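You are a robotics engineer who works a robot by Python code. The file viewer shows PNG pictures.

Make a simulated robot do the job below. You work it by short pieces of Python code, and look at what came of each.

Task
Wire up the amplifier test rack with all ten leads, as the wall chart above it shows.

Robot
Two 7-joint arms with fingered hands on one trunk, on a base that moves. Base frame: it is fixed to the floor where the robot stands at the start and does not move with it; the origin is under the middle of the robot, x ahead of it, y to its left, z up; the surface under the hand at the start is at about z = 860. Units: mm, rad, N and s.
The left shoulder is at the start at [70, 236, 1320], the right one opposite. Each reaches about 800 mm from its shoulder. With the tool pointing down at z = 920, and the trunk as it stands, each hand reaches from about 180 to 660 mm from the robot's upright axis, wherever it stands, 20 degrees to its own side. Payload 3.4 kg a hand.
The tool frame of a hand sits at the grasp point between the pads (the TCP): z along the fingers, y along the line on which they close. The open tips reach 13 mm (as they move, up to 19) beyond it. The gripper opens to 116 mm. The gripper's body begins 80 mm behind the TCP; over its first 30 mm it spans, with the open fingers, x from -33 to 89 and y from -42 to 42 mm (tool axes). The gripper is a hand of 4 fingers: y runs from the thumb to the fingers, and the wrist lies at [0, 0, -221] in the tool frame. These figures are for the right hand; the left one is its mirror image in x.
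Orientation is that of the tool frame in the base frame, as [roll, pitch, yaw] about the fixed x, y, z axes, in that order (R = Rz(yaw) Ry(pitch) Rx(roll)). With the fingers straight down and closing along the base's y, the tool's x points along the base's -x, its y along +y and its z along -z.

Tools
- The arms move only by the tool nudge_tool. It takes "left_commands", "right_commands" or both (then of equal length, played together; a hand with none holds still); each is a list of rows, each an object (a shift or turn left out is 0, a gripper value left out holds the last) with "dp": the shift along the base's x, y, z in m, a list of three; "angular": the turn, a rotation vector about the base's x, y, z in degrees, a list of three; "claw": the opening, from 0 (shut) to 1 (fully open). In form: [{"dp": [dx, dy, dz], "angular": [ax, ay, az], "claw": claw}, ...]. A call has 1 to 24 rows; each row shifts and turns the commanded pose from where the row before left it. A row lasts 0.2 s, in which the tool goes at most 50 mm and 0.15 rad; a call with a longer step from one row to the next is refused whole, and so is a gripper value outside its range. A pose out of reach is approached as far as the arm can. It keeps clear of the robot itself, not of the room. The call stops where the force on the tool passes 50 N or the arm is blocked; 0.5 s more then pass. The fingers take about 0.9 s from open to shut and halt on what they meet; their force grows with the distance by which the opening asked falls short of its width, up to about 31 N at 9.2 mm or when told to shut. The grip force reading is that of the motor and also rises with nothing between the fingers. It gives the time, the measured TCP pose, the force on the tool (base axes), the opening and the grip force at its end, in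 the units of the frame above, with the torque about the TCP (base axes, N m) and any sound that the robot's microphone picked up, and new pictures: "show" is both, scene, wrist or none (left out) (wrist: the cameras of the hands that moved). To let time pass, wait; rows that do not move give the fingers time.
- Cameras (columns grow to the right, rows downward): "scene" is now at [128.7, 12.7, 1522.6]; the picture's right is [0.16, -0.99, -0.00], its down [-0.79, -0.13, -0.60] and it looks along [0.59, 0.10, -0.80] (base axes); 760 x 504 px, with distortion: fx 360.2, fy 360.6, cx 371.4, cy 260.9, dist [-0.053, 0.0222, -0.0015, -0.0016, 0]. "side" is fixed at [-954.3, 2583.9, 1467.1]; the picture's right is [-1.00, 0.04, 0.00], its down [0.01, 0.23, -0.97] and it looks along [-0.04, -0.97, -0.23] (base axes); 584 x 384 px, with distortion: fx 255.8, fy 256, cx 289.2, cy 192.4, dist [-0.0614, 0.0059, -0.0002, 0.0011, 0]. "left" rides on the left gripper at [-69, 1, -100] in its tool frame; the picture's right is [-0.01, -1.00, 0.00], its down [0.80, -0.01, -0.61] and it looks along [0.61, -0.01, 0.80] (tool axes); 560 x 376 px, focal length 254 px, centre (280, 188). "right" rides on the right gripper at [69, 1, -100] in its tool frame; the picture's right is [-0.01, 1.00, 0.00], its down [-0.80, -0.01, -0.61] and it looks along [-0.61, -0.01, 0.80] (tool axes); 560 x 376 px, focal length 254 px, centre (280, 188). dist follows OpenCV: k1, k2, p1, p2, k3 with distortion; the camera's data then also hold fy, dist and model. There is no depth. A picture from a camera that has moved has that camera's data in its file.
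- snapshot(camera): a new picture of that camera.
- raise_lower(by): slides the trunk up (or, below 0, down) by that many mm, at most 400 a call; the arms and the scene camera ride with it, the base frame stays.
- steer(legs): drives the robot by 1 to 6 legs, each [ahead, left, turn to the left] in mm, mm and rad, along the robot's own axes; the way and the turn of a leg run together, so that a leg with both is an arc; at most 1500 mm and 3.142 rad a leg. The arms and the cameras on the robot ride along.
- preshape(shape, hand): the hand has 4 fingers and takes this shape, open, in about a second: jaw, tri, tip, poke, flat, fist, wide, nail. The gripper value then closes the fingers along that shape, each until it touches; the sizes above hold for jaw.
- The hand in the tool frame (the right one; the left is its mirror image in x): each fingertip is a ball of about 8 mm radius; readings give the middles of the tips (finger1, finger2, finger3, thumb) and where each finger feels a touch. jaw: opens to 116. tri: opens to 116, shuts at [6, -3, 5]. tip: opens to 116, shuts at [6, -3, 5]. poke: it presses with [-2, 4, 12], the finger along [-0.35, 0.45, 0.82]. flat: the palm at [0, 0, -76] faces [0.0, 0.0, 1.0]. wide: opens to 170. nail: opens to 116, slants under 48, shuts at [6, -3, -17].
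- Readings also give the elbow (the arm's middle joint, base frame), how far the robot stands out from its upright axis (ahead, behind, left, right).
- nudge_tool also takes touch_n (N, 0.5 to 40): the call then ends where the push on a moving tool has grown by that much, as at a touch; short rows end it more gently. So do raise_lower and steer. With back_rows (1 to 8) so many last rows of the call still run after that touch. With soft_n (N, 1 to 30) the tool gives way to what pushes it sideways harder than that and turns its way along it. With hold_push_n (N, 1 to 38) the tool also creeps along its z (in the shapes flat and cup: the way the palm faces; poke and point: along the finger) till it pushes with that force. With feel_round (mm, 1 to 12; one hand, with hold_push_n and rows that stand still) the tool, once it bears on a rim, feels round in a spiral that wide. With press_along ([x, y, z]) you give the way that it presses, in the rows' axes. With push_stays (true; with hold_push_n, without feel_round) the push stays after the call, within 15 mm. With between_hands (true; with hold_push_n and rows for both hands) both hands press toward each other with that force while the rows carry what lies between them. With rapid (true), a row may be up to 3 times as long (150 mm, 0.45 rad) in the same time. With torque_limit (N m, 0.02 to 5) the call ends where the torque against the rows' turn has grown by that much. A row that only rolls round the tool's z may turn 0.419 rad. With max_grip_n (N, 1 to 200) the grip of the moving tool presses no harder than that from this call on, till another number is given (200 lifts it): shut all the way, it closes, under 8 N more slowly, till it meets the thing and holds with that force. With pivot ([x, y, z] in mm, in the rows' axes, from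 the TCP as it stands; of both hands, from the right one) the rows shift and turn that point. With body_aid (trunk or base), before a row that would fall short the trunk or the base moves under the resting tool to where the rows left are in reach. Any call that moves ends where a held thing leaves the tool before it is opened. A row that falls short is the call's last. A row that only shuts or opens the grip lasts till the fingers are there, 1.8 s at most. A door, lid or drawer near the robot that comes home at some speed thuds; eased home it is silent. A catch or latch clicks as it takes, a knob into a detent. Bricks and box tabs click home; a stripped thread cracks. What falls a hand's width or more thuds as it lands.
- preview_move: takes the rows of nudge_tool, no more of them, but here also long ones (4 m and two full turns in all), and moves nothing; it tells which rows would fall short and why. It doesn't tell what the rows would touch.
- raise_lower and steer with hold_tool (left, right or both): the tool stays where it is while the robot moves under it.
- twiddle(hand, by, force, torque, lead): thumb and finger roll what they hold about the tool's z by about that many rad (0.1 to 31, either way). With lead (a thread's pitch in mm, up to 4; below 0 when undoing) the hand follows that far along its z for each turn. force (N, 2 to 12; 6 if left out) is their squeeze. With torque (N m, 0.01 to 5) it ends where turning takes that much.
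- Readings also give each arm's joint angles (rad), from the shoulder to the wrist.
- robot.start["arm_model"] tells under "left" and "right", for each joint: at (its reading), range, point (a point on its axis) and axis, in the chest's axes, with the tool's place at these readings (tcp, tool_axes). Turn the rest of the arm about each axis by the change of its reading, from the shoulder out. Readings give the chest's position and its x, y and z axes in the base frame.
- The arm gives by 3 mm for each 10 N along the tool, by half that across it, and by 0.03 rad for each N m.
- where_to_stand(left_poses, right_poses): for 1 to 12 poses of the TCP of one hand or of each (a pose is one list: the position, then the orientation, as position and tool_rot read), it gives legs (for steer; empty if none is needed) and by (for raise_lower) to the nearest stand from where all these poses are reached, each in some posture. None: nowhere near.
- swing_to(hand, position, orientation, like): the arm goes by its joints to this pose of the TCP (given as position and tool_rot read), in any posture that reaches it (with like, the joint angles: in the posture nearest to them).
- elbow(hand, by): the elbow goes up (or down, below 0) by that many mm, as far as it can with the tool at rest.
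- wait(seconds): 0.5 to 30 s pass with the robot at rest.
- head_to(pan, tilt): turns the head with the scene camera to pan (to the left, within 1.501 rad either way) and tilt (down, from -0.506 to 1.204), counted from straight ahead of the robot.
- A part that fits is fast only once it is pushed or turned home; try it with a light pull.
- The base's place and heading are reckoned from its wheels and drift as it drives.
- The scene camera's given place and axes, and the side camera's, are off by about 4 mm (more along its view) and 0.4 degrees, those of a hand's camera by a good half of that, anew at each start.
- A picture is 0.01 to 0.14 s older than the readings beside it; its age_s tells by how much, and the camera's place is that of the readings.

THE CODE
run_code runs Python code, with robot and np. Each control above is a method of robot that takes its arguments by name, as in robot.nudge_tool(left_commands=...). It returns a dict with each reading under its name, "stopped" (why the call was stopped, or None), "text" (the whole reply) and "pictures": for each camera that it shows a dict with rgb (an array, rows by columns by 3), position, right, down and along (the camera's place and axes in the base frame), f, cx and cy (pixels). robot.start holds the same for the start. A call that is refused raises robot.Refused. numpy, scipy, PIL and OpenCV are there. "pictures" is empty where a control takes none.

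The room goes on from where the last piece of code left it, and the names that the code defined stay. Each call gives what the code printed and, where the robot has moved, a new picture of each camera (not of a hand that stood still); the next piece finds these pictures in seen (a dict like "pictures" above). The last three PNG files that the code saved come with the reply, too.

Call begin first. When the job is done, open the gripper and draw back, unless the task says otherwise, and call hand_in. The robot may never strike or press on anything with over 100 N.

Request:
begin()

```text
The code runs in /workdir/runs/start0.
time_s: 0.0
left_position: [450.7, 284.5, 1176.6]
left_tool_rot: [3.14, -0.001, -3.141]
left_wrist_force: [-0.6, -0.1, -0.2]
left_torque: [0.01, 0.0, -0.01]
left_width: 115.9
left_grip_force: 0.0
left_shape: jaw
left_fingertips: [[-18.6, 65.5, 4.8], [18.8, 65.8, 4.8], [18.5, -66.0, 4.8], [-18.7, -66.2, 5.2]]
left_joint angles: [1.295, 1.058, -0.995, 1.878, 1.539, -1.927, 2.346]
left_elbow: [224.4, 465.0, 1293.4]
right_position: [543.8, -206.4, 1144.2]
right_tool_rot: [-3.14, 0.0, -3.14]
right_wrist_force: [-0.1, -1.1, 0.4]
right_torque: [0.01, 0.03, 0.01]
right_width: 115.7
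right_grip_force: 0.0
right_shape: jaw
right_fingertips: [[19.3, 66.3, 5.5], [-19.1, 66.0, 5.0], [-19.7, -65.7, 4.7], [18.3, -66.5, 5.4]]
right_joint angles: [1.194, 0.546, -0.841, 1.435, 1.138, -2.014, -0.902]
right_elbow: [303.8, -356.7, 1248.3]
trunk travel left (down, up): [-827.0, 113.0]
robot x, y, heading: [-1.6, -0.4, -0.002]
stands out: [594.0, 263.0, 537.0, 437.0]
chest position: [3.7, -0.6, 1319.5]
chest axes: [[1.0, 0.0, -0.003], [0.0, 1.0, -0.0004], [0.003, 0.0004, 1.0]]
head pan, tilt: [0.161, 0.923]
at 0 s; pictures: scene, right, left, side
```

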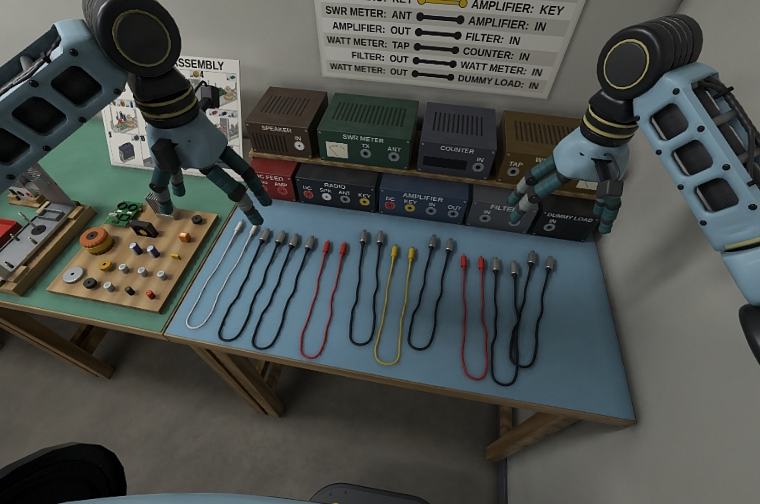

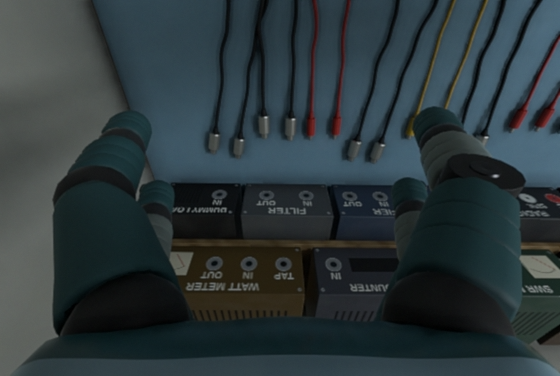

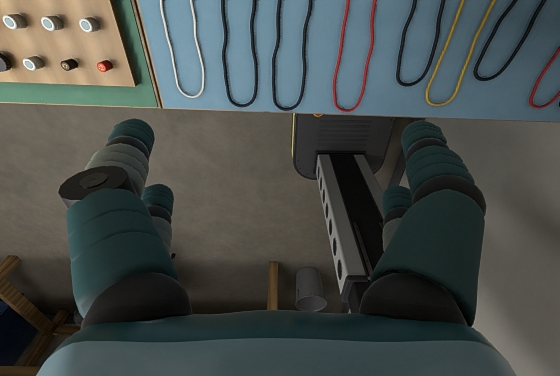

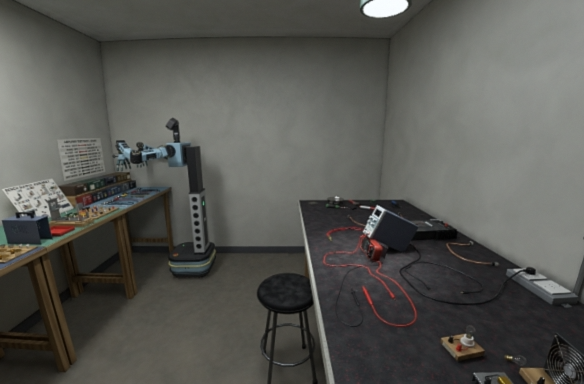

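```python
import json, cv2
from PIL import Image
print(robot.start.keys())
print(json.dumps(robot.start['arm_model'],default=lambda o:o.tolist()))
for k,v in robot.start['pictures'].items():
    print(k,{a:(b if a!='rgb' else b.shape) for a,b in v.items()})
r=robot.head_to(pan=0.0,tilt=0.35)
print(r['text'])
p=r['pictures']['scene']
print({a:(b if a!='rgb' else b.shape) for a,b in p.items()})
im=Image.fromarray(p['rgb']); im.resize((1520,1008),Image.LANCZOS).save('a.png')
```

```text
dict_keys(['stopped', 'text', 'time_s', 'left_position', 'left_tool_rot', 'left_wrist_force', 'left_torque', 'left_width', 'left_grip_force', 'left_shape', 'left_fingertips', 'left_joint angles', 'left_elbow', 'right_position', 'right_tool_rot', 'right_wrist_force', 'right_torque', 'right_width', 'right_grip_force', 'right_shape', 'right_fingertips', 'right_joint angles', 'right_elbow', 'trunk travel left (down, up)', 'robot x, y, heading', 'stands out', 'chest position', 'chest axes', 'head pan, tilt', 'pictures', 'arm_model'])
{"left": {"at": [1.29538, 1.05802, -0.99484, 1.87728, 1.53886, -1.92754, 2.34625], "range": [[-1.15192, 2.96706], [-0.40143, 2.56563], [-2.56563, 2.56563], [0.03491, 2.51327], [-2.86234, 2.86234], [-2.00713, 2.00713], [-3.00197, 3.00197]], "point": [[66.0, 168.6, 0.4], [66.0, 235.5, 0.4], [104.8, 307.0, -10.4], [219.6, 462.1, -26.2], [304.8, 418.7, 7.3], [442.6, 283.4, 80.0], [442.9, 283.4, 25.0]], "axis": [[0.0, -1.0, -0.0004], [0.269, -0.0004, 0.9632], [-0.4725, -0.8715, 0.1316], [0.2316, -0.2668, -0.9355], [-0.6682, 0.6553, -0.3523], [-0.6993, -0.7148, -0.0035], [-0.0048, -0.0002, 1.0]], "slides": [false, false, false, false, false, false, false], "tcp": [443.7, 283.5, -141.4], "tool_axes": [[-1.0, -0.0011, -0.0048], [-0.0011, 1.0, 0.0001], [0.0048, 0.0002, -1.0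]]}, "right": {"at": [1.19328, 0.54646, -0.84055, 1.43431, 1.1383, -2.01376, -0.90268], "range": [[-1.15192, 2.96706], [-0.40143, 2.56563], [-2.56563, 2.56563], [0.03491, 2.51327], [-2.86234, 2.86234], [-2.00713, 2.00713], [-3.00197, 3.00197]], "point": [[66.0, -169.8, 0.2], [66.0, -236.7, 0.2], [131.2, -279.3, -25.5], [300.8, -360.5, -71.6], [389.7, -323.4, -40.4], [535.6, -207.8, 48.9], [535.9, -207.8, -6.1]], "axis": [[0.0, -1.0, -0.0004], [-0.3658, 0.0004, -0.9307], [0.7952, -0.5195, -0.3127], [-0.05, -0.5702, 0.82], [0.7069, 0.5598, 0.4324], [0.6196, -0.7849, 0.0032], [0.0053, 0.0001, -1.0]], "slides": [false, false, false, false, false, false, false], "tcp": [536.7, -207.8, -172.5], "tool_axes": [[-1.0, -0.0001, -0.0053], [-0.0001, 1.0, 0.0001], [0.0053, 0.0001, -1.0]]}}
scene {'position': array([ 128.7,   12.7, 1522.6]), 'right': array([ 1.605e-01, -9.870e-01, -1.000e-04]), 'down': array([-0.7887, -0.1282, -0.6013]), 'along': array([ 0.5935,  0.0965, -0.799 ]), 'f': 360.2, 'cx': 371.4, 'cy': 260.9, 'fy': 360.6, 'dist': array([-0.053 ,  0.0222, -0.0015, -0.0016,  0.    ]), 'model': 'radial', 'age_s': 0.049, 'rgb': (504, 760, 3)}
right {'position': array([ 475. , -206.3, 1244.9]), 'right': array([ 0.0085,  1.    , -0.0011]), 'down': array([ 0.7952, -0.006 ,  0.6063]), 'along': array([ 0.6063, -0.0061, -0.7952]), 'f': 254.2, 'cx': 280.0, 'cy': 188.0, 'age_s': 0.036, 'rgb': (376, 560, 3)}
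left {'position': array([ 520.4,  284.8, 1276.2]), 'right': array([ 0.0119, -0.9999,  0.0015]), 'down': array([-0.7951, -0.0086,  0.6064]), 'along': array([-0.6064, -0.0084, -0.7951]), 'f': 254.2, 'cx': 280.0, 'cy': 188.0, 'age_s': 0.042, 'rgb': (376, 560, 3)}
side {'position': array([-954.3, 2583.9, 1467.1]), 'right': array([-0.9994,  0.036 ,  0.    ]), 'down': array([ 0.0081,  0.2254, -0.9742]), 'along': array([-0.035 , -0.9736, -0.2255]), 'f': 255.8, 'cx': 289.2, 'cy': 192.4, 'fy': 256.0, 'dist': array([-0.0614,  0.0059, -0.0002,  0.0011,  0.    ]), 'model': 'radial', 'age_s': 0.044, 'rgb': (384, 584, 3)}
time_s: 1.4
left_position: [450.5, 284.2, 1176.2]
left_tool_rot: [-3.141, -0.001, -3.141]
left_wrist_force: [0.1, -0.2, 1.3]
left_torque: [0.02, 0.01, -0.03]
left_width: 115.9
left_grip_force: 0.0
left_shape: jaw
left_fingertips: [[-18.6, 65.5, 4.8], [18.8, 65.8, 4.8], [18.5, -66.0, 4.8], [-18.7, -66.2, 5.2]]
left_joint angles: [1.295, 1.058, -0.995, 1.878, 1.539, -1.927, 2.347]
left_elbow: [224.4, 465.0, 1293.4]
right_position: [544.0, -206.9, 1144.0]
right_tool_rot: [-3.138, -0.001, -3.14]
right_wrist_force: [0.3, 0.6, 0.3]
right_torque: [-0.01, -0.02, 0.04]
right_width: 115.7
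right_grip_force: 0.0
right_shape: jaw
right_fingertips: [[19.3, 66.3, 5.5], [-19.1, 66.0, 5.0], [-19.7, -65.7, 4.7], [18.3, -66.5, 5.4]]
right_joint angles: [1.194, 0.546, -0.841, 1.433, 1.138, -2.014, -0.904]
right_elbow: [303.8, -356.7, 1248.3]
trunk travel left (down, up): [-827.0, 113.0]
robot x, y, heading: [-1.6, -0.4, -0.002]
stands out: [594.0, 263.0, 537.0, 437.0]
chest position: [3.7, -0.6, 1319.4]
chest axes: [[1.0, 0.0, -0.0031], [0.0, 1.0, -0.0004], [0.0031, 0.0004, 1.0]]
head pan, tilt: [0.002, 0.353]
{'position': array([1.4910e+02, 8.0000e-01, 1.5722e+03]), 'right': array([ 1.2e-03, -1.0e+00,  4.0e-04]), 'down': array([-3.477e-01, -8.000e-04, -9.376e-01]), 'along': array([ 9.376e-01,  9.000e-04, -3.477e-01]), 'f': 360.2, 'cx': 371.4, 'cy': 260.9, 'fy': 360.6, 'dist': array([-0.053 ,  0.0222, -0.0015, -0.0016,  0.    ]), 'model': 'radial', 'age_s': 0.031, 'rgb': (504, 760, 3)}
at 1 s; pictures: scene, side, a.png
```

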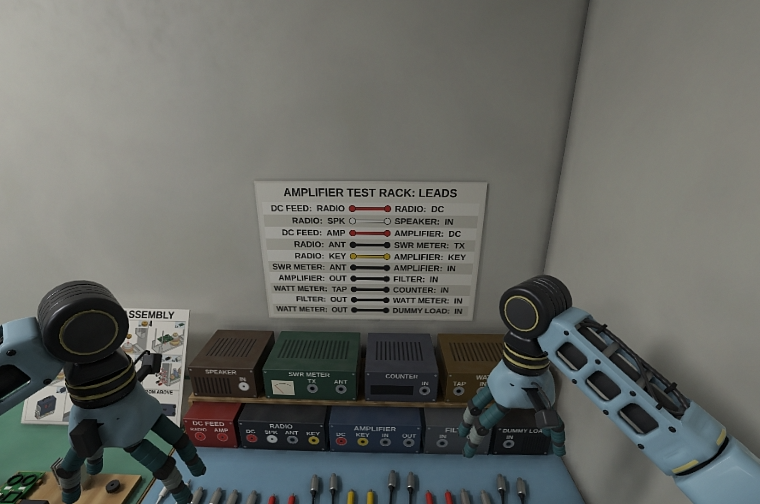

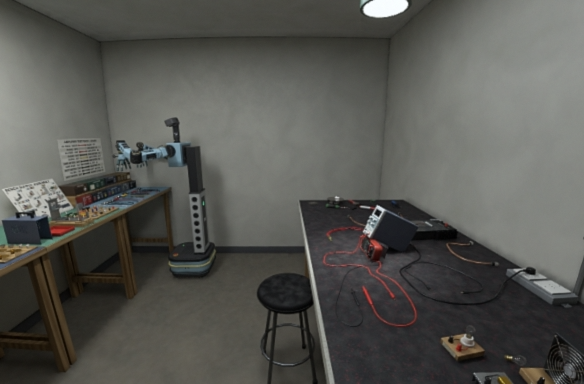

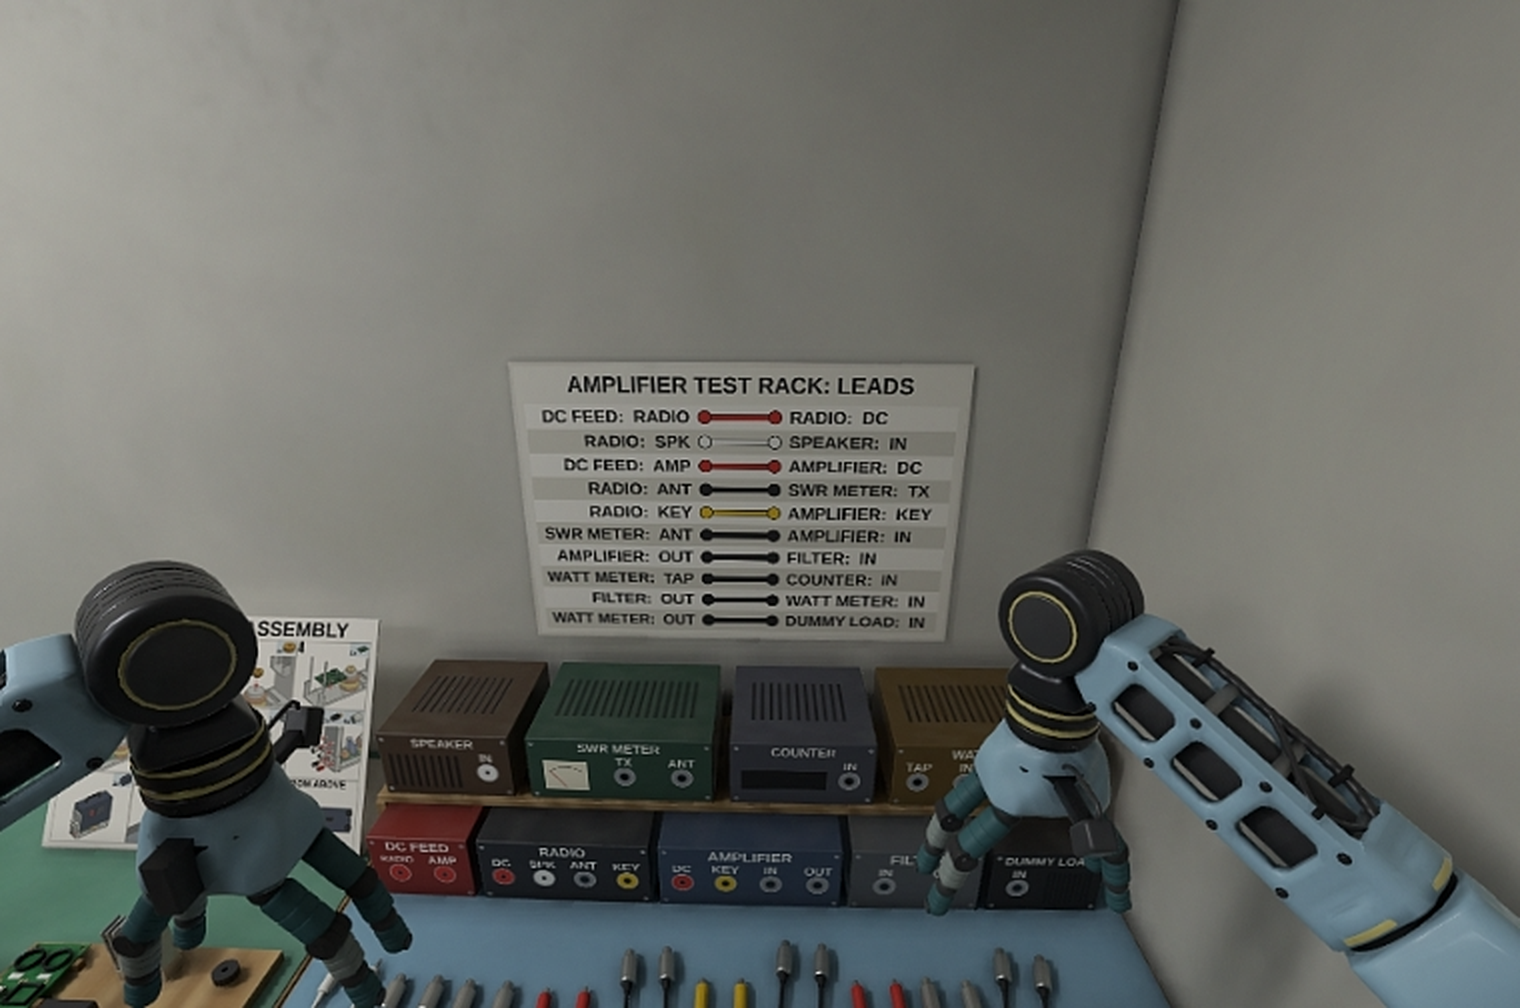

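```python
from scipy.spatial.transform import Rotation as Rot
np.set_printoptions(precision=2,suppress=True,linewidth=160)
def camR(p):
    R=np.stack([p['right'],p['down'],p['along']],1).astype(float)
    u,s,vt=np.linalg.svd(R); return u@vt
def Kd(p):
    K=np.array([[p['f'],0,p['cx']],[0,p.get('fy',p['f']),p['cy']],[0,0,1.]])
    return K,np.array(p.get('dist',np.zeros(5)),float)
def ray(p,uv):
    K,d=Kd(p)
    n=cv2.undistortPoints(np.array([[uv]],float),K,d)[0,0]
    v=camR(p)@np.array([n[0],n[1],1.]); return v/np.linalg.norm(v)
def hit(p,uv,axis=2,val=860):
    v=ray(p,uv); o=np.array(p['position'],float); return o+v*(val-o[axis])/v[axis]
def proj(p,X):
    X=np.atleast_2d(np.array(X,float)); K,d=Kd(p)
    c=(X-np.array(p['position']))@camR(p)
    uv,_=cv2.projectPoints(c,np.zeros(3),np.zeros(3),K,d); return uv[:,0].squeeze()
def tri(obs):
    A=np.zeros((3,3));b=np.zeros(3)
    for p,uv in obs:
        v=ray(p,uv);M=np.eye(3)-np.outer(v,v);A+=M;b+=M@np.array(p['position'])
    X=np.linalg.solve(A,b)
    return X,[np.round(proj(p,X)-np.array(uv),1) for p,uv in obs]
def crop(p,box,s,name,gain=1.0):
    im=Image.fromarray(np.clip(p['rgb']*gain,0,255).astype(np.uint8)).crop(box)
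    im=im.resize((im.width*s,im.height*s),Image.BICUBIC); im.save(name)
S0=robot.start['pictures']['scene']; R0=robot.start['pictures']['right']; S1=p
print(tri([(S0,(479.5,167.5)),(S1,(424.5,390.5)),(R0,(333,264))]))
print(tri([(S0,(485.5,216)),(S1,(442,443)),(R0,(307,195))]))
print(tri([(S0,(452.5,214.5)),(S1,(408.5,442.5)),(R0,(350,196))]))
for uv in [(166,333),(635,424),(240,228),(551,263),(464,260),(505,385),(192,328)]:
    print(uv,hit(S0,uv))
crop(S0,(170,80,630,400),3,'a.png',1.3)
```

```text
(array([ 825.37, -124.34,  994.69]), [array([-0.8, -0. ]), array([0.5, 1.4]), array([-0.3,  2.2])])
(array([ 756.92, -160.12,  905.37]), [array([0.2, 1.7]), array([0.5, 0.9]), array([1.2, 3.4])])
(array([764.81, -83.89, 895.78]), [array([ 0.4, -0.1]), array([-0.1,  2. ]), array([0.4, 2.1])])
(166, 333) [373.18 474.04 860.  ]
(635, 424) [ 340.57 -423.17  860.  ]
(240, 228) [669.19 431.46 860.  ]
(551, 263) [ 681.44 -320.47  860.  ]
(464, 260) [ 657.76 -118.63  860.  ]
(505, 385) [ 376.97 -197.55  860.  ]
(192, 328) [392.77 426.33 860.  ]
at 1 s; pictures: a.png
```

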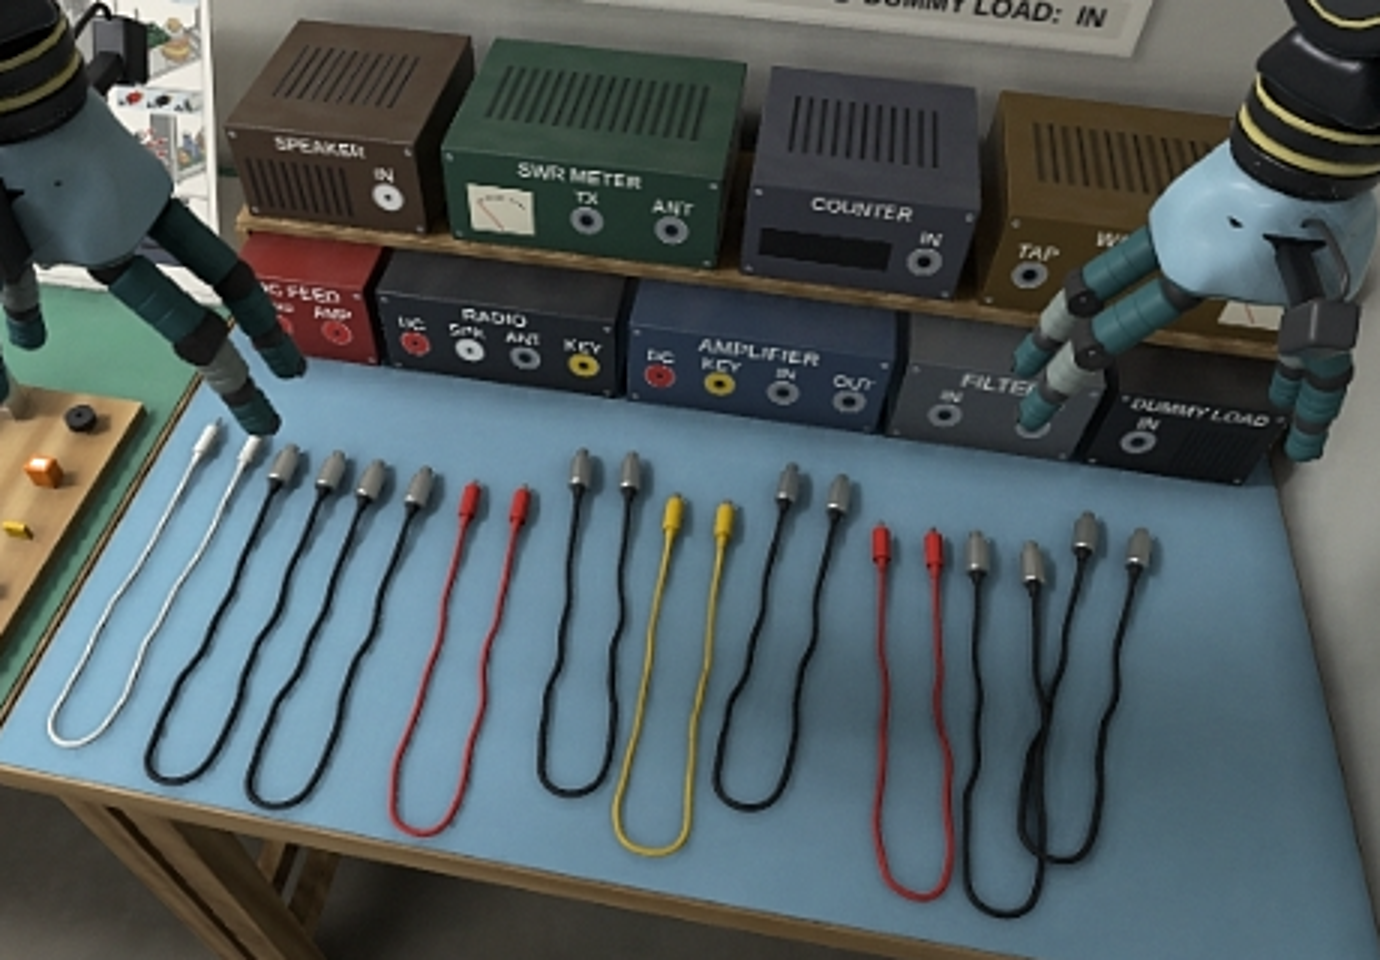

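```python
last=dict(r)
def upd(r):
    for k,v in r.items():
        if k not in('pictures',): last[k]=v
    return r
def P(h): return np.array(last[h+'_position'],float)
def RM(h): return Rot.from_euler('xyz',last[h+'_tool_rot']).as_matrix()
def Rtool(h,tilt=0,yaw=0,roll=0):
    # camera behind the hand; tilt>0: fingers point forward
    B=np.diag([-1.,1,-1]) if h=='right' else np.diag([1.,-1,-1])
    return Rot.from_euler('z',yaw,degrees=True).as_matrix()@Rot.from_euler('x',roll,degrees=True).as_matrix()@Rot.from_euler('y',-tilt,degrees=True).as_matrix()@B
def eul(R): return Rot.from_matrix(R).as_euler('xyz').tolist()
def rows_to(h,pos=None,R=None,step=40,astep=0.13,p0=None,R0_=None,nmin=1):
    p0=P(h) if p0 is None else p0; Ra=RM(h) if R0_ is None else R0_
    d=np.zeros(3) if pos is None else np.array(pos,float)-p0
    w=np.zeros(3) if R is None else Rot.from_matrix(R@Ra.T).as_rotvec()
    n=int(max(nmin,np.ceil(np.linalg.norm(d)/step),np.ceil(np.linalg.norm(w)/astep)))
    return [{'dp':(d/n/1000).tolist(),'angular':np.degrees(w/n).tolist()} for i in range(n)]
def brief(h):
    print(h,'p',P(h),'F',np.array(last[h+'_wrist_force']),'w',last[h+'_width'],'g',last[h+'_grip_force'],'stop',last['stopped'])
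def extra(r):
    keys=[k for k in r if k not in('text','pictures','stopped')]
    out=[l for l in r['text'].split('\n') if not any(l.startswith(k+':') for k in robot.start.keys() if k!='stopped')]
    if out: print('  >>',' | '.join(out))
def nudge(h,rows,**kw):
    r=upd(robot.nudge_tool(**{h+'_commands':rows},**kw)); extra(r); return r
def move(h,pos=None,R=None,claw=None,step=40,astep=0.13,quiet=False,**kw):
    rows=rows_to(h,pos,R,step,astep)
    if claw is not None: rows[0]['claw']=claw
    while rows:
        r=nudge(h,rows[:24],**kw); rows=rows[24:]
        if r['stopped']: break
    if not quiet: brief(h)
    return r
def snap(c):
    r=robot.snapshot(camera=c); return r['pictures'][c]
# walls
for uv in [(497,480),(505,440)]: print('floor',hit(S0,uv,2,0))
print('chart',tri([(S0,(322,76)),(S1,(269,317))]),tri([(S0,(547,98)),(S1,(472,320))]))
print('corner',[hit(S1,uv,0,x) for uv in[(590,0),(545,270)] for x in (950,1000)])
print(robot.preview_move(left_commands=rows_to('left',[480,300,1100],Rtool('left',10,0),step=1000,astep=1.0))['text'])
print(robot.preview_move(left_commands=[{'angular':[0,0,170]}])['text'])
print(robot.preview_move(left_commands=[{'angular':[0,0,-170]}])['text'])
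```

```text
floor [ 335.08 -424.42    0.  ]
floor [ 478.91 -460.11    0.  ]
chart (array([1100.58,  309.53, 1039.22]), [array([0., 0.]), array([-0., -0.])]) (array([1048.  , -285.55, 1059.27]), [array([0., 0.]), array([-0., -0.])])
corner [array([ 950.  , -417.8 , 1806.74]), array([1000.  , -443.93, 1821.38]), array([ 950.  , -419.67, 1251.71]), array([1000.  , -445.92, 1231.7 ])]
left hand would fall short: row 2, 3, 4 (row 2: joint 3, 7 at its end (1 is at the shoulder); short by 18.0 mm and 0.698 rad; another posture of the arm reaches the last pose; with body_aid the robot looks for a place from which the rows are in reach)
left fingertips at the last pose, as now bent (base frame): [[461.0, 234.0, 1092.0], [499.0, 234.0, 1098.0], [499.0, 366.0, 1098.0], [461.0, 366.0, 1092.0]]
left hand would fall short: row 1 (row 1: joint 3, 7 at its end (1 is at the shoulder); short by 2.0 mm and 2.129 rad; another posture of the arm reaches the last pose; with body_aid the robot looks for a place from which the rows are in reach)
left fingertips at the last pose, as now bent (base frame): [[419.0, 222.0, 1171.0], [457.0, 216.0, 1171.0], [480.0, 346.0, 1171.0], [442.0, 352.0, 1171.0]]
every row is in reach
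left fingertips at the last pose, as now bent (base frame): [[442.0, 216.0, 1171.0], [480.0, 222.0, 1171.0], [457.0, 352.0, 1171.0], [419.0, 346.0, 1171.0]]
at 1 s; pictures: scene, side
```

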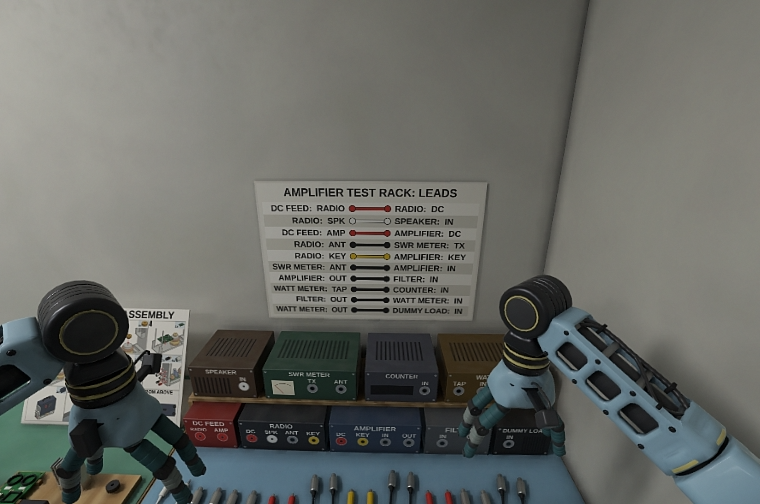

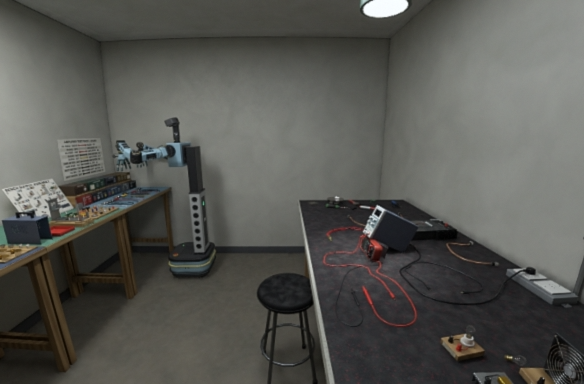

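```python
r=nudge('left',[{'angular':[0,0,-180/22]}]*22); brief('left')
r=upd(robot.steer(legs=[[130,95,0]])); print(r['text'])
r=upd(robot.head_to(pan=-0.1,tilt=0.9))
S2=r['pictures']['scene']
```

```text
>> left joints allow a turn about the tool's z of: [2.094, -3.665]
left p [ 449.6  284.9 1177.6] F [0.3 0.9 0.6] w 115.9 g 0.0 stop None
time_s: 9.0
left_position: [581.8, 379.2, 1175.0]
left_tool_rot: [3.139, 0.003, 0.007]
left_wrist_force: [0.2, 0.3, -0.3]
left_torque: [0.0, -0.01, 0.03]
left_width: 115.9
left_grip_force: 0.0
left_shape: jaw
left_fingertips: [[-18.6, 65.5, 4.8], [18.8, 65.8, 4.8], [18.5, -66.0, 4.8], [-18.7, -66.2, 5.2]]
left_joint angles: [1.363, 1.079, -1.073, 1.878, 1.573, -1.899, -0.789]
left_elbow: [350.7, 559.6, 1300.6]
right_position: [675.4, -110.1, 1143.9]
right_tool_rot: [3.141, -0.002, -3.141]
right_wrist_force: [-0.3, -0.1, 0.0]
right_torque: [-0.02, -0.02, 0.0]
right_width: 115.7
right_grip_force: 0.0
right_shape: jaw
right_fingertips: [[19.3, 66.3, 5.5], [-19.1, 66.0, 5.0], [-19.7, -65.7, 4.7], [18.3, -66.5, 5.4]]
right_joint angles: [1.196, 0.545, -0.841, 1.433, 1.14, -2.018, -0.902]
right_elbow: [436.8, -266.2, 1248.4]
trunk travel left (down, up): [-826.0, 114.0]
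robot x, y, heading: [126.8, 93.8, -0.001]
stands out: [596.0, 263.0, 540.0, 436.0]
chest position: [135.7, 95.7, 1319.4]
chest axes: [[1.0, -0.0001, -0.0043], [0.0, 1.0, -0.0014], [0.0043, 0.0014, 1.0]]
head pan, tilt: [0.002, 0.353]
at 10 s; pictures: scene, right, left, side
```

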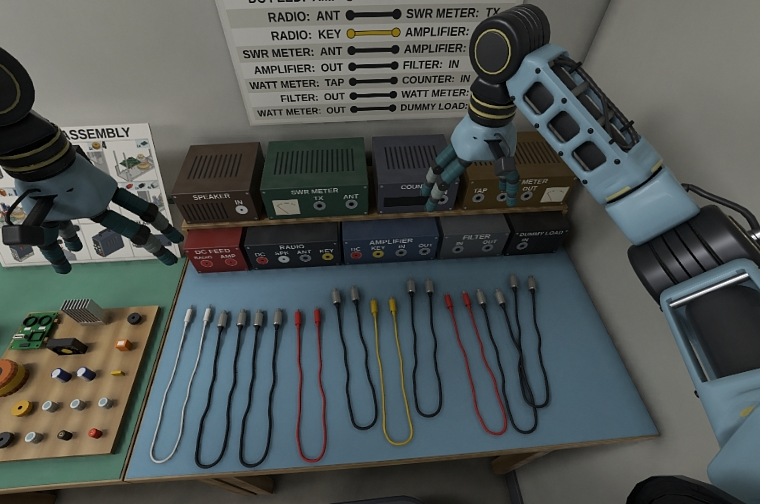

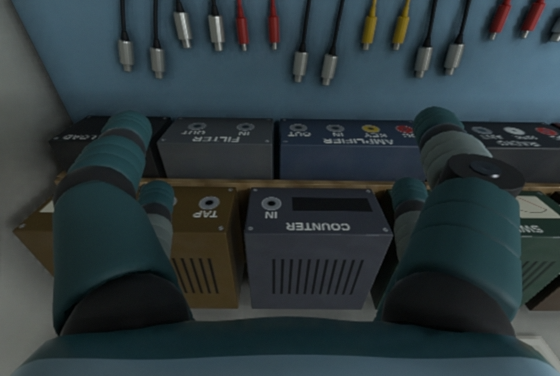

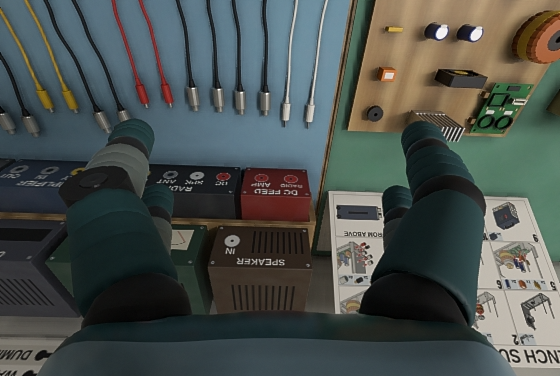

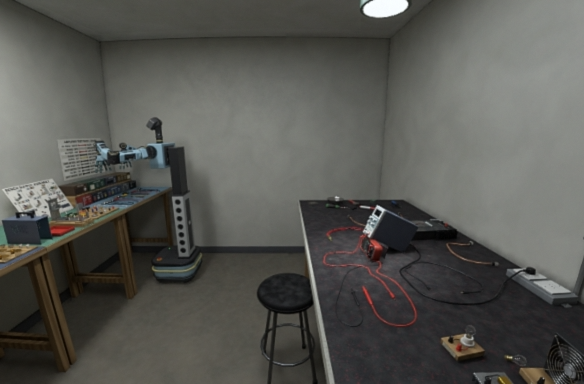

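```python
move('left',[620,330,1010],Rtool('left',20,-4))
move('right',[610,-100,1010],Rtool('right',20,-4))
print(last['left_elbow'],last['right_elbow'],last['left_joint angles'],last['right_joint angles'],last['chest position'])
for sh in ['tri','tip','nail']:
    r=upd(robot.preshape(shape=sh,hand='left')); extra(r)
    print(sh,last['left_width'],last['left_fingertips'])
    for c in [0.5,0.35,0.25,0.15,0.08,0.0]:
        r=nudge('left',[{'claw':c}])
        print(c,last['left_width'],last['left_fingertips'])
        if c==0.25: globals()['im_'+sh]=snap('left')['rgb']
Image.fromarray(np.hstack([im_tri,im_tip,im_nail])).save('a.png')
```

```text
>> left joints allow a turn about the tool's z of: [2.443, -4.712]
left p [ 622.8  331.2 1011.8] F [ 0.  -0.5 -0.1] w 115.9 g 0.0 stop None
  >> right joints allow a turn about the tool's z of: [4.538, -2.618]
right p [ 607.7 -100.3 1010. ] F [ 0.5 -0.8  0.2] w 115.7 g 0.0 stop None
[338.5, 558.3, 1249.3] [347.9, -342.1, 1196.8] [1.03, 1.077, -1.276, 2.016, 0.995, -1.279, -0.682] [0.808, 0.89, -1.045, 2.056, 0.815, -1.52, -0.501] [132.8, 94.7, 1320.1]
tri 115.9 [[-18.6, 65.5, 4.8], [18.8, 65.8, 4.8], [18.5, -66.0, 4.8], [-18.7, -66.2, 5.2]]
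  >> left_mean force: [0.26, -0.08, -0.01] | right_mean force: [0.11, 0.03, 0.06] | left joints allow a turn about the tool's z of: [2.443, -4.712]
0.5 56.9 [[-18.6, 36.4, 5.2], [18.8, 35.1, 5.1], [19.0, -36.1, 5.3], [-19.0, -36.6, 5.0]]
  >> left_mean force: [-0.04, -0.04, 0.09] | right_mean force: [-0.12, -0.03, 0.13] | left joints allow a turn about the tool's z of: [2.443, -4.712]
0.35 39.2 [[-19.6, 27.1, 5.3], [18.3, 27.4, 5.0], [19.0, -27.7, 4.6], [-19.5, -28.1, 5.4]]
  >> left_mean force: [0.18, -0.09, 0.07] | right_mean force: [0.1, -0.02, 0.15] | left joints allow a turn about the tool's z of: [2.443, -4.712]
0.25 25.8 [[-18.5, 17.0, 3.4], [19.5, 17.8, 2.7], [19.6, -16.7, 3.3], [-18.8, -18.8, 3.9]]
  >> left_mean force: [0.13, 0.24, -0.26] | right_mean force: [-0.17, 0.01, 0.13] | left joints allow a turn about the tool's z of: [2.443, -4.712]
0.15 17.4 [[-19.1, 15.7, 4.1], [18.8, 15.5, 4.4], [18.9, -15.7, 4.5], [-19.8, -16.6, 4.1]]
  >> left_mean force: [-0.16, 0.17, -0.1] | right_mean force: [-0.18, -0.07, -0.1] | left joints allow a turn about the tool's z of: [2.443, -4.712]
0.08 7.6 [[-19.6, 9.6, 2.7], [18.6, 9.5, 2.7], [19.1, -8.9, 3.3], [-18.5, -11.2, 4.1]]
  >> left_mean force: [-0.24, 0.26, 0.07] | right_mean force: [-0.32, -0.24, -0.02] | left joints allow a turn about the tool's z of: [2.443, -4.712]
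0.0 0.0 [[-19.2, 6.6, 4.1], [19.7, 5.7, 3.1], [19.6, -5.5, 2.3], [-19.2, -4.5, 3.0]]
tip 114.9 [[-19.5, 60.9, 5.3], [18.8, 60.0, 7.0], [18.8, -60.4, 7.6], [-18.8, -62.3, 5.9]]
  >> left_mean force: [0.05, 0.13, 0.19] | right_mean force: [-0.19, 0.15, 0.02] | left joints allow a turn about the tool's z of: [2.443, -4.712]
0.5 57.1 [[-19.6, 36.8, 5.1], [19.4, 36.7, 5.3], [18.3, -36.5, 5.4], [-18.7, -35.7, 4.7]]
  >> left_mean force: [0.17, 0.11, 0.02] | right_mean force: [-0.1, 0.05, -0.17] | left joints allow a turn about the tool's z of: [2.443, -4.712]
0.35 40.1 [[-19.2, 27.8, 5.9], [19.0, 26.0, 5.3], [18.7, -28.5, 5.6], [-19.2, -27.7, 4.2]]
  >> left_mean force: [-0.19, -0.11, 0.1] | right_mean force: [-0.37, -0.01, -0.03] | left joints allow a turn about the tool's z of: [2.443, -4.712]
0.25 28.7 [[-18.6, 21.0, 4.2], [18.9, 19.9, 4.1], [19.2, -19.5, 4.1], [-18.8, -22.3, 3.8]]
  >> left_mean force: [0.02, -0.32, -0.13] | right_mean force: [0.07, 0.07, 0.25] | left joints allow a turn about the tool's z of: [2.443, -4.712]
0.15 16.0 [[-18.9, 15.1, 4.3], [19.1, 15.0, 4.2], [19.3, -14.8, 3.0], [-19.3, -16.3, 4.3]]
  >> left_mean force: [0.29, -0.03, -0.04] | right_mean force: [0.13, 0.18, -0.05] | left joints allow a turn about the tool's z of: [2.443, -4.712]
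0.08 10.3 [[-18.5, 10.5, 4.2], [19.7, 10.9, 3.8], [19.0, -11.6, 3.3], [-19.3, -11.3, 3.8]]
  >> left_mean force: [-0.25, -0.03, 0.16] | right_mean force: [-0.1, -0.22, 0.23] | left joints allow a turn about the tool's z of: [2.443, -4.712]
0.0 0.1 [[-18.5, 4.7, 3.4], [19.3, 3.6, 4.1], [19.3, -5.0, 3.3], [-19.6, -3.8, 3.6]]
nail 114.9 [[-19.1, 62.7, 5.1], [19.3, 59.4, 7.6], [18.5, -56.0, 7.1], [-19.2, -63.6, 6.5]]
  >> left_mean force: [0.08, 0.02, 0.03] | right_mean force: [-0.14, -0.14, -0.25] | left joints allow a turn about the tool's z of: [2.443, -4.712]
0.5 57.2 [[-19.6, 31.6, -7.0], [19.2, 32.4, -8.5], [18.1, -32.1, -8.4], [-19.3, -34.2, -8.0]]
  >> left_mean force: [0.07, 0.12, 0.15] | right_mean force: [0.05, -0.02, 0.27] | left joints allow a turn about the tool's z of: [2.443, -4.712]
0.35 38.8 [[-18.3, 25.9, -16.9], [19.1, 26.4, -15.7], [18.7, -26.1, -15.6], [-18.8, -26.9, -16.1]]
  >> left_mean force: [-0.1, -0.14, 0.26] | right_mean force: [0.13, -0.06, 0.03] | left joints allow a turn about the tool's z of: [2.443, -4.712]
0.25 30.4 [[-18.5, 22.9, -16.8], [19.2, 22.9, -16.4], [19.3, -23.0, -18.7], [-19.1, -23.5, -18.1]]
  >> left_mean force: [0.0, -0.01, -0.14] | right_mean force: [-0.02, -0.23, -0.05] | left joints allow a turn about the tool's z of: [2.443, -4.712]
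0.15 17.3 [[-18.7, 15.7, -18.5], [18.6, 15.5, -18.5], [19.1, -16.2, -17.6], [-18.8, -16.5, -18.1]]
  >> left_mean force: [0.05, 0.15, -0.03] | right_mean force: [-0.09, 0.14, 0.03] | left joints allow a turn about the tool's z of: [2.443, -4.712]
0.08 8.6 [[-18.9, 10.7, -17.4], [18.6, 11.4, -17.2], [19.5, -10.7, -17.8], [-18.9, -12.4, -17.8]]
  >> left_mean force: [0.11, 0.01, -0.02] | right_mean force: [0.36, 0.22, 0.04] | left joints allow a turn about the tool's z of: [2.443, -4.712]
0.0 0.0 [[-18.8, 5.0, -19.7], [18.6, 4.2, -17.2], [18.4, -4.2, -19.0], [-18.8, -4.4, -18.7]]
at 40 s; pictures: scene, right, left, side, a.png
```

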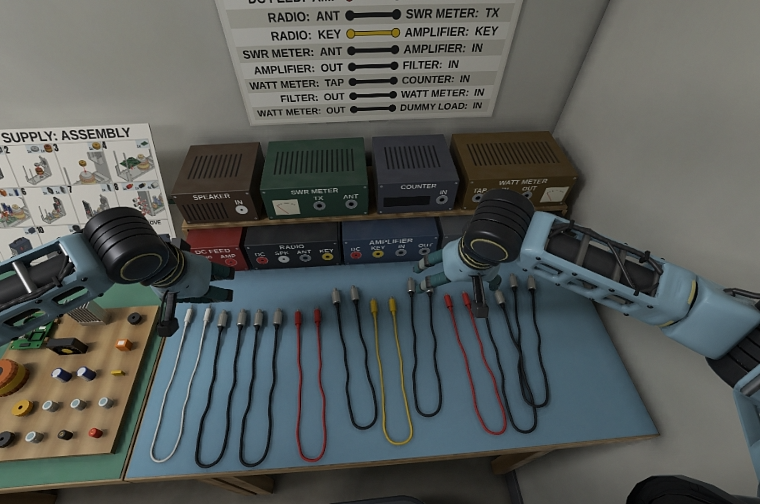

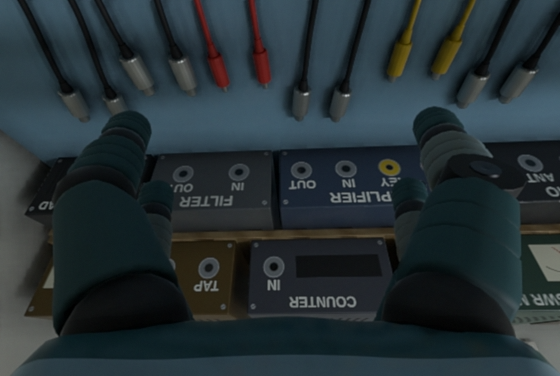

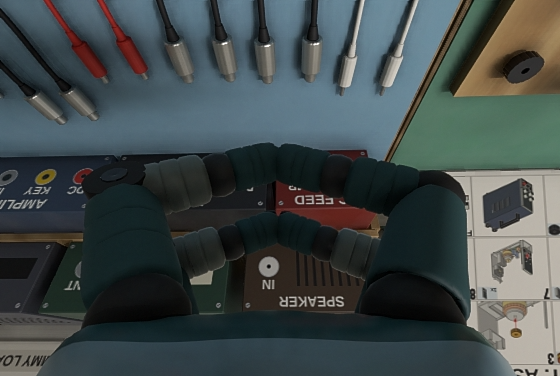

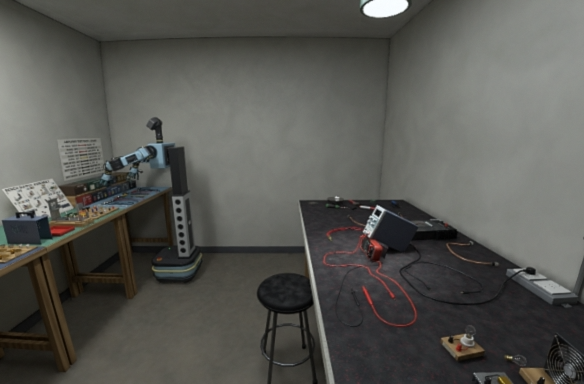

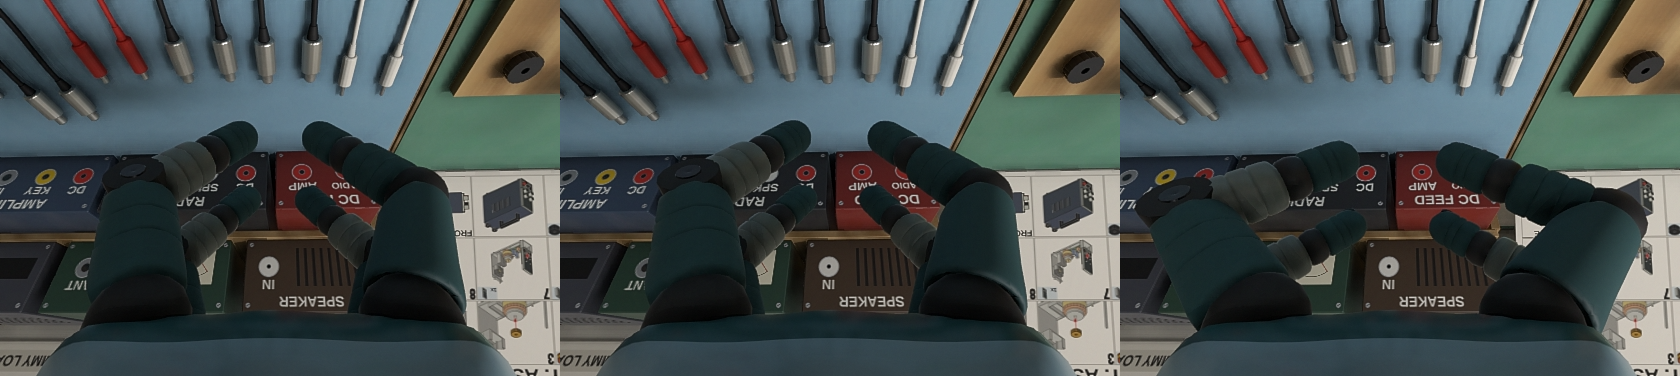

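```python
def extra(r):
    ks=list(robot.start.keys())+['left_mean force','right_mean force']
    out=[l for l in r['text'].split('\n') if not any(l.startswith(k+':') for k in ks if k!='stopped') and 'joints allow' not in l]
    if out: print('  >>',' | '.join(out))
upd(robot.preshape(shape='jaw',hand='left'))
views={'left':[],'right':[]}
def look(h,store=True):
    r=upd(robot.wait(seconds=0.5)); p=snap(h); p['tcp']=P(h); p['Rt']=RM(h); p['hand']=h
    if store: views[h].append(p)
    return p
def up(p,s=2,gain=1.0,box=None):
    a=p['rgb'][::-1,::-1].astype(float)
    a=255*np.clip(a*gain/255,0,1)**0.8
    im=Image.fromarray(a.astype(np.uint8))
    if box: im=im.crop(box)
    return im.resize((int(im.width*s),int(im.height*s)),Image.BICUBIC)
move('left',[660,300,915],Rtool('left',0,-4),claw=1)
pl=look('left'); up(pl,2.5).save('a.png')
move('right',[660,-60,925],Rtool('right',0,-4),claw=1)
pr=look('right'); up(pr,2.5,1.4).save('b.png')
print(last['left_elbow'],last['right_elbow'],last['left_joint angles'],last['right_joint angles'],last['chest position'])
```

```text
left p [657.8 297.8 914.5] F [ 0.4  0.1 -0.1] w 114.9 g 0.1 stop None
right p [657.5 -60.1 923.2] F [ 0.6 -0.1  0.2] w 115.7 g 0.1 stop None
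[407.4, 466.1, 1204.3] [413.2, -242.8, 1175.3] [1.037, 0.62, -1.335, 1.325, 1.169, -1.386, -0.949] [0.915, 0.464, -1.105, 1.309, 0.979, -1.534, -0.78] [134.7, 94.6, 1319.1]
at 44 s; pictures: scene, right, left, side, a.png, b.png
```

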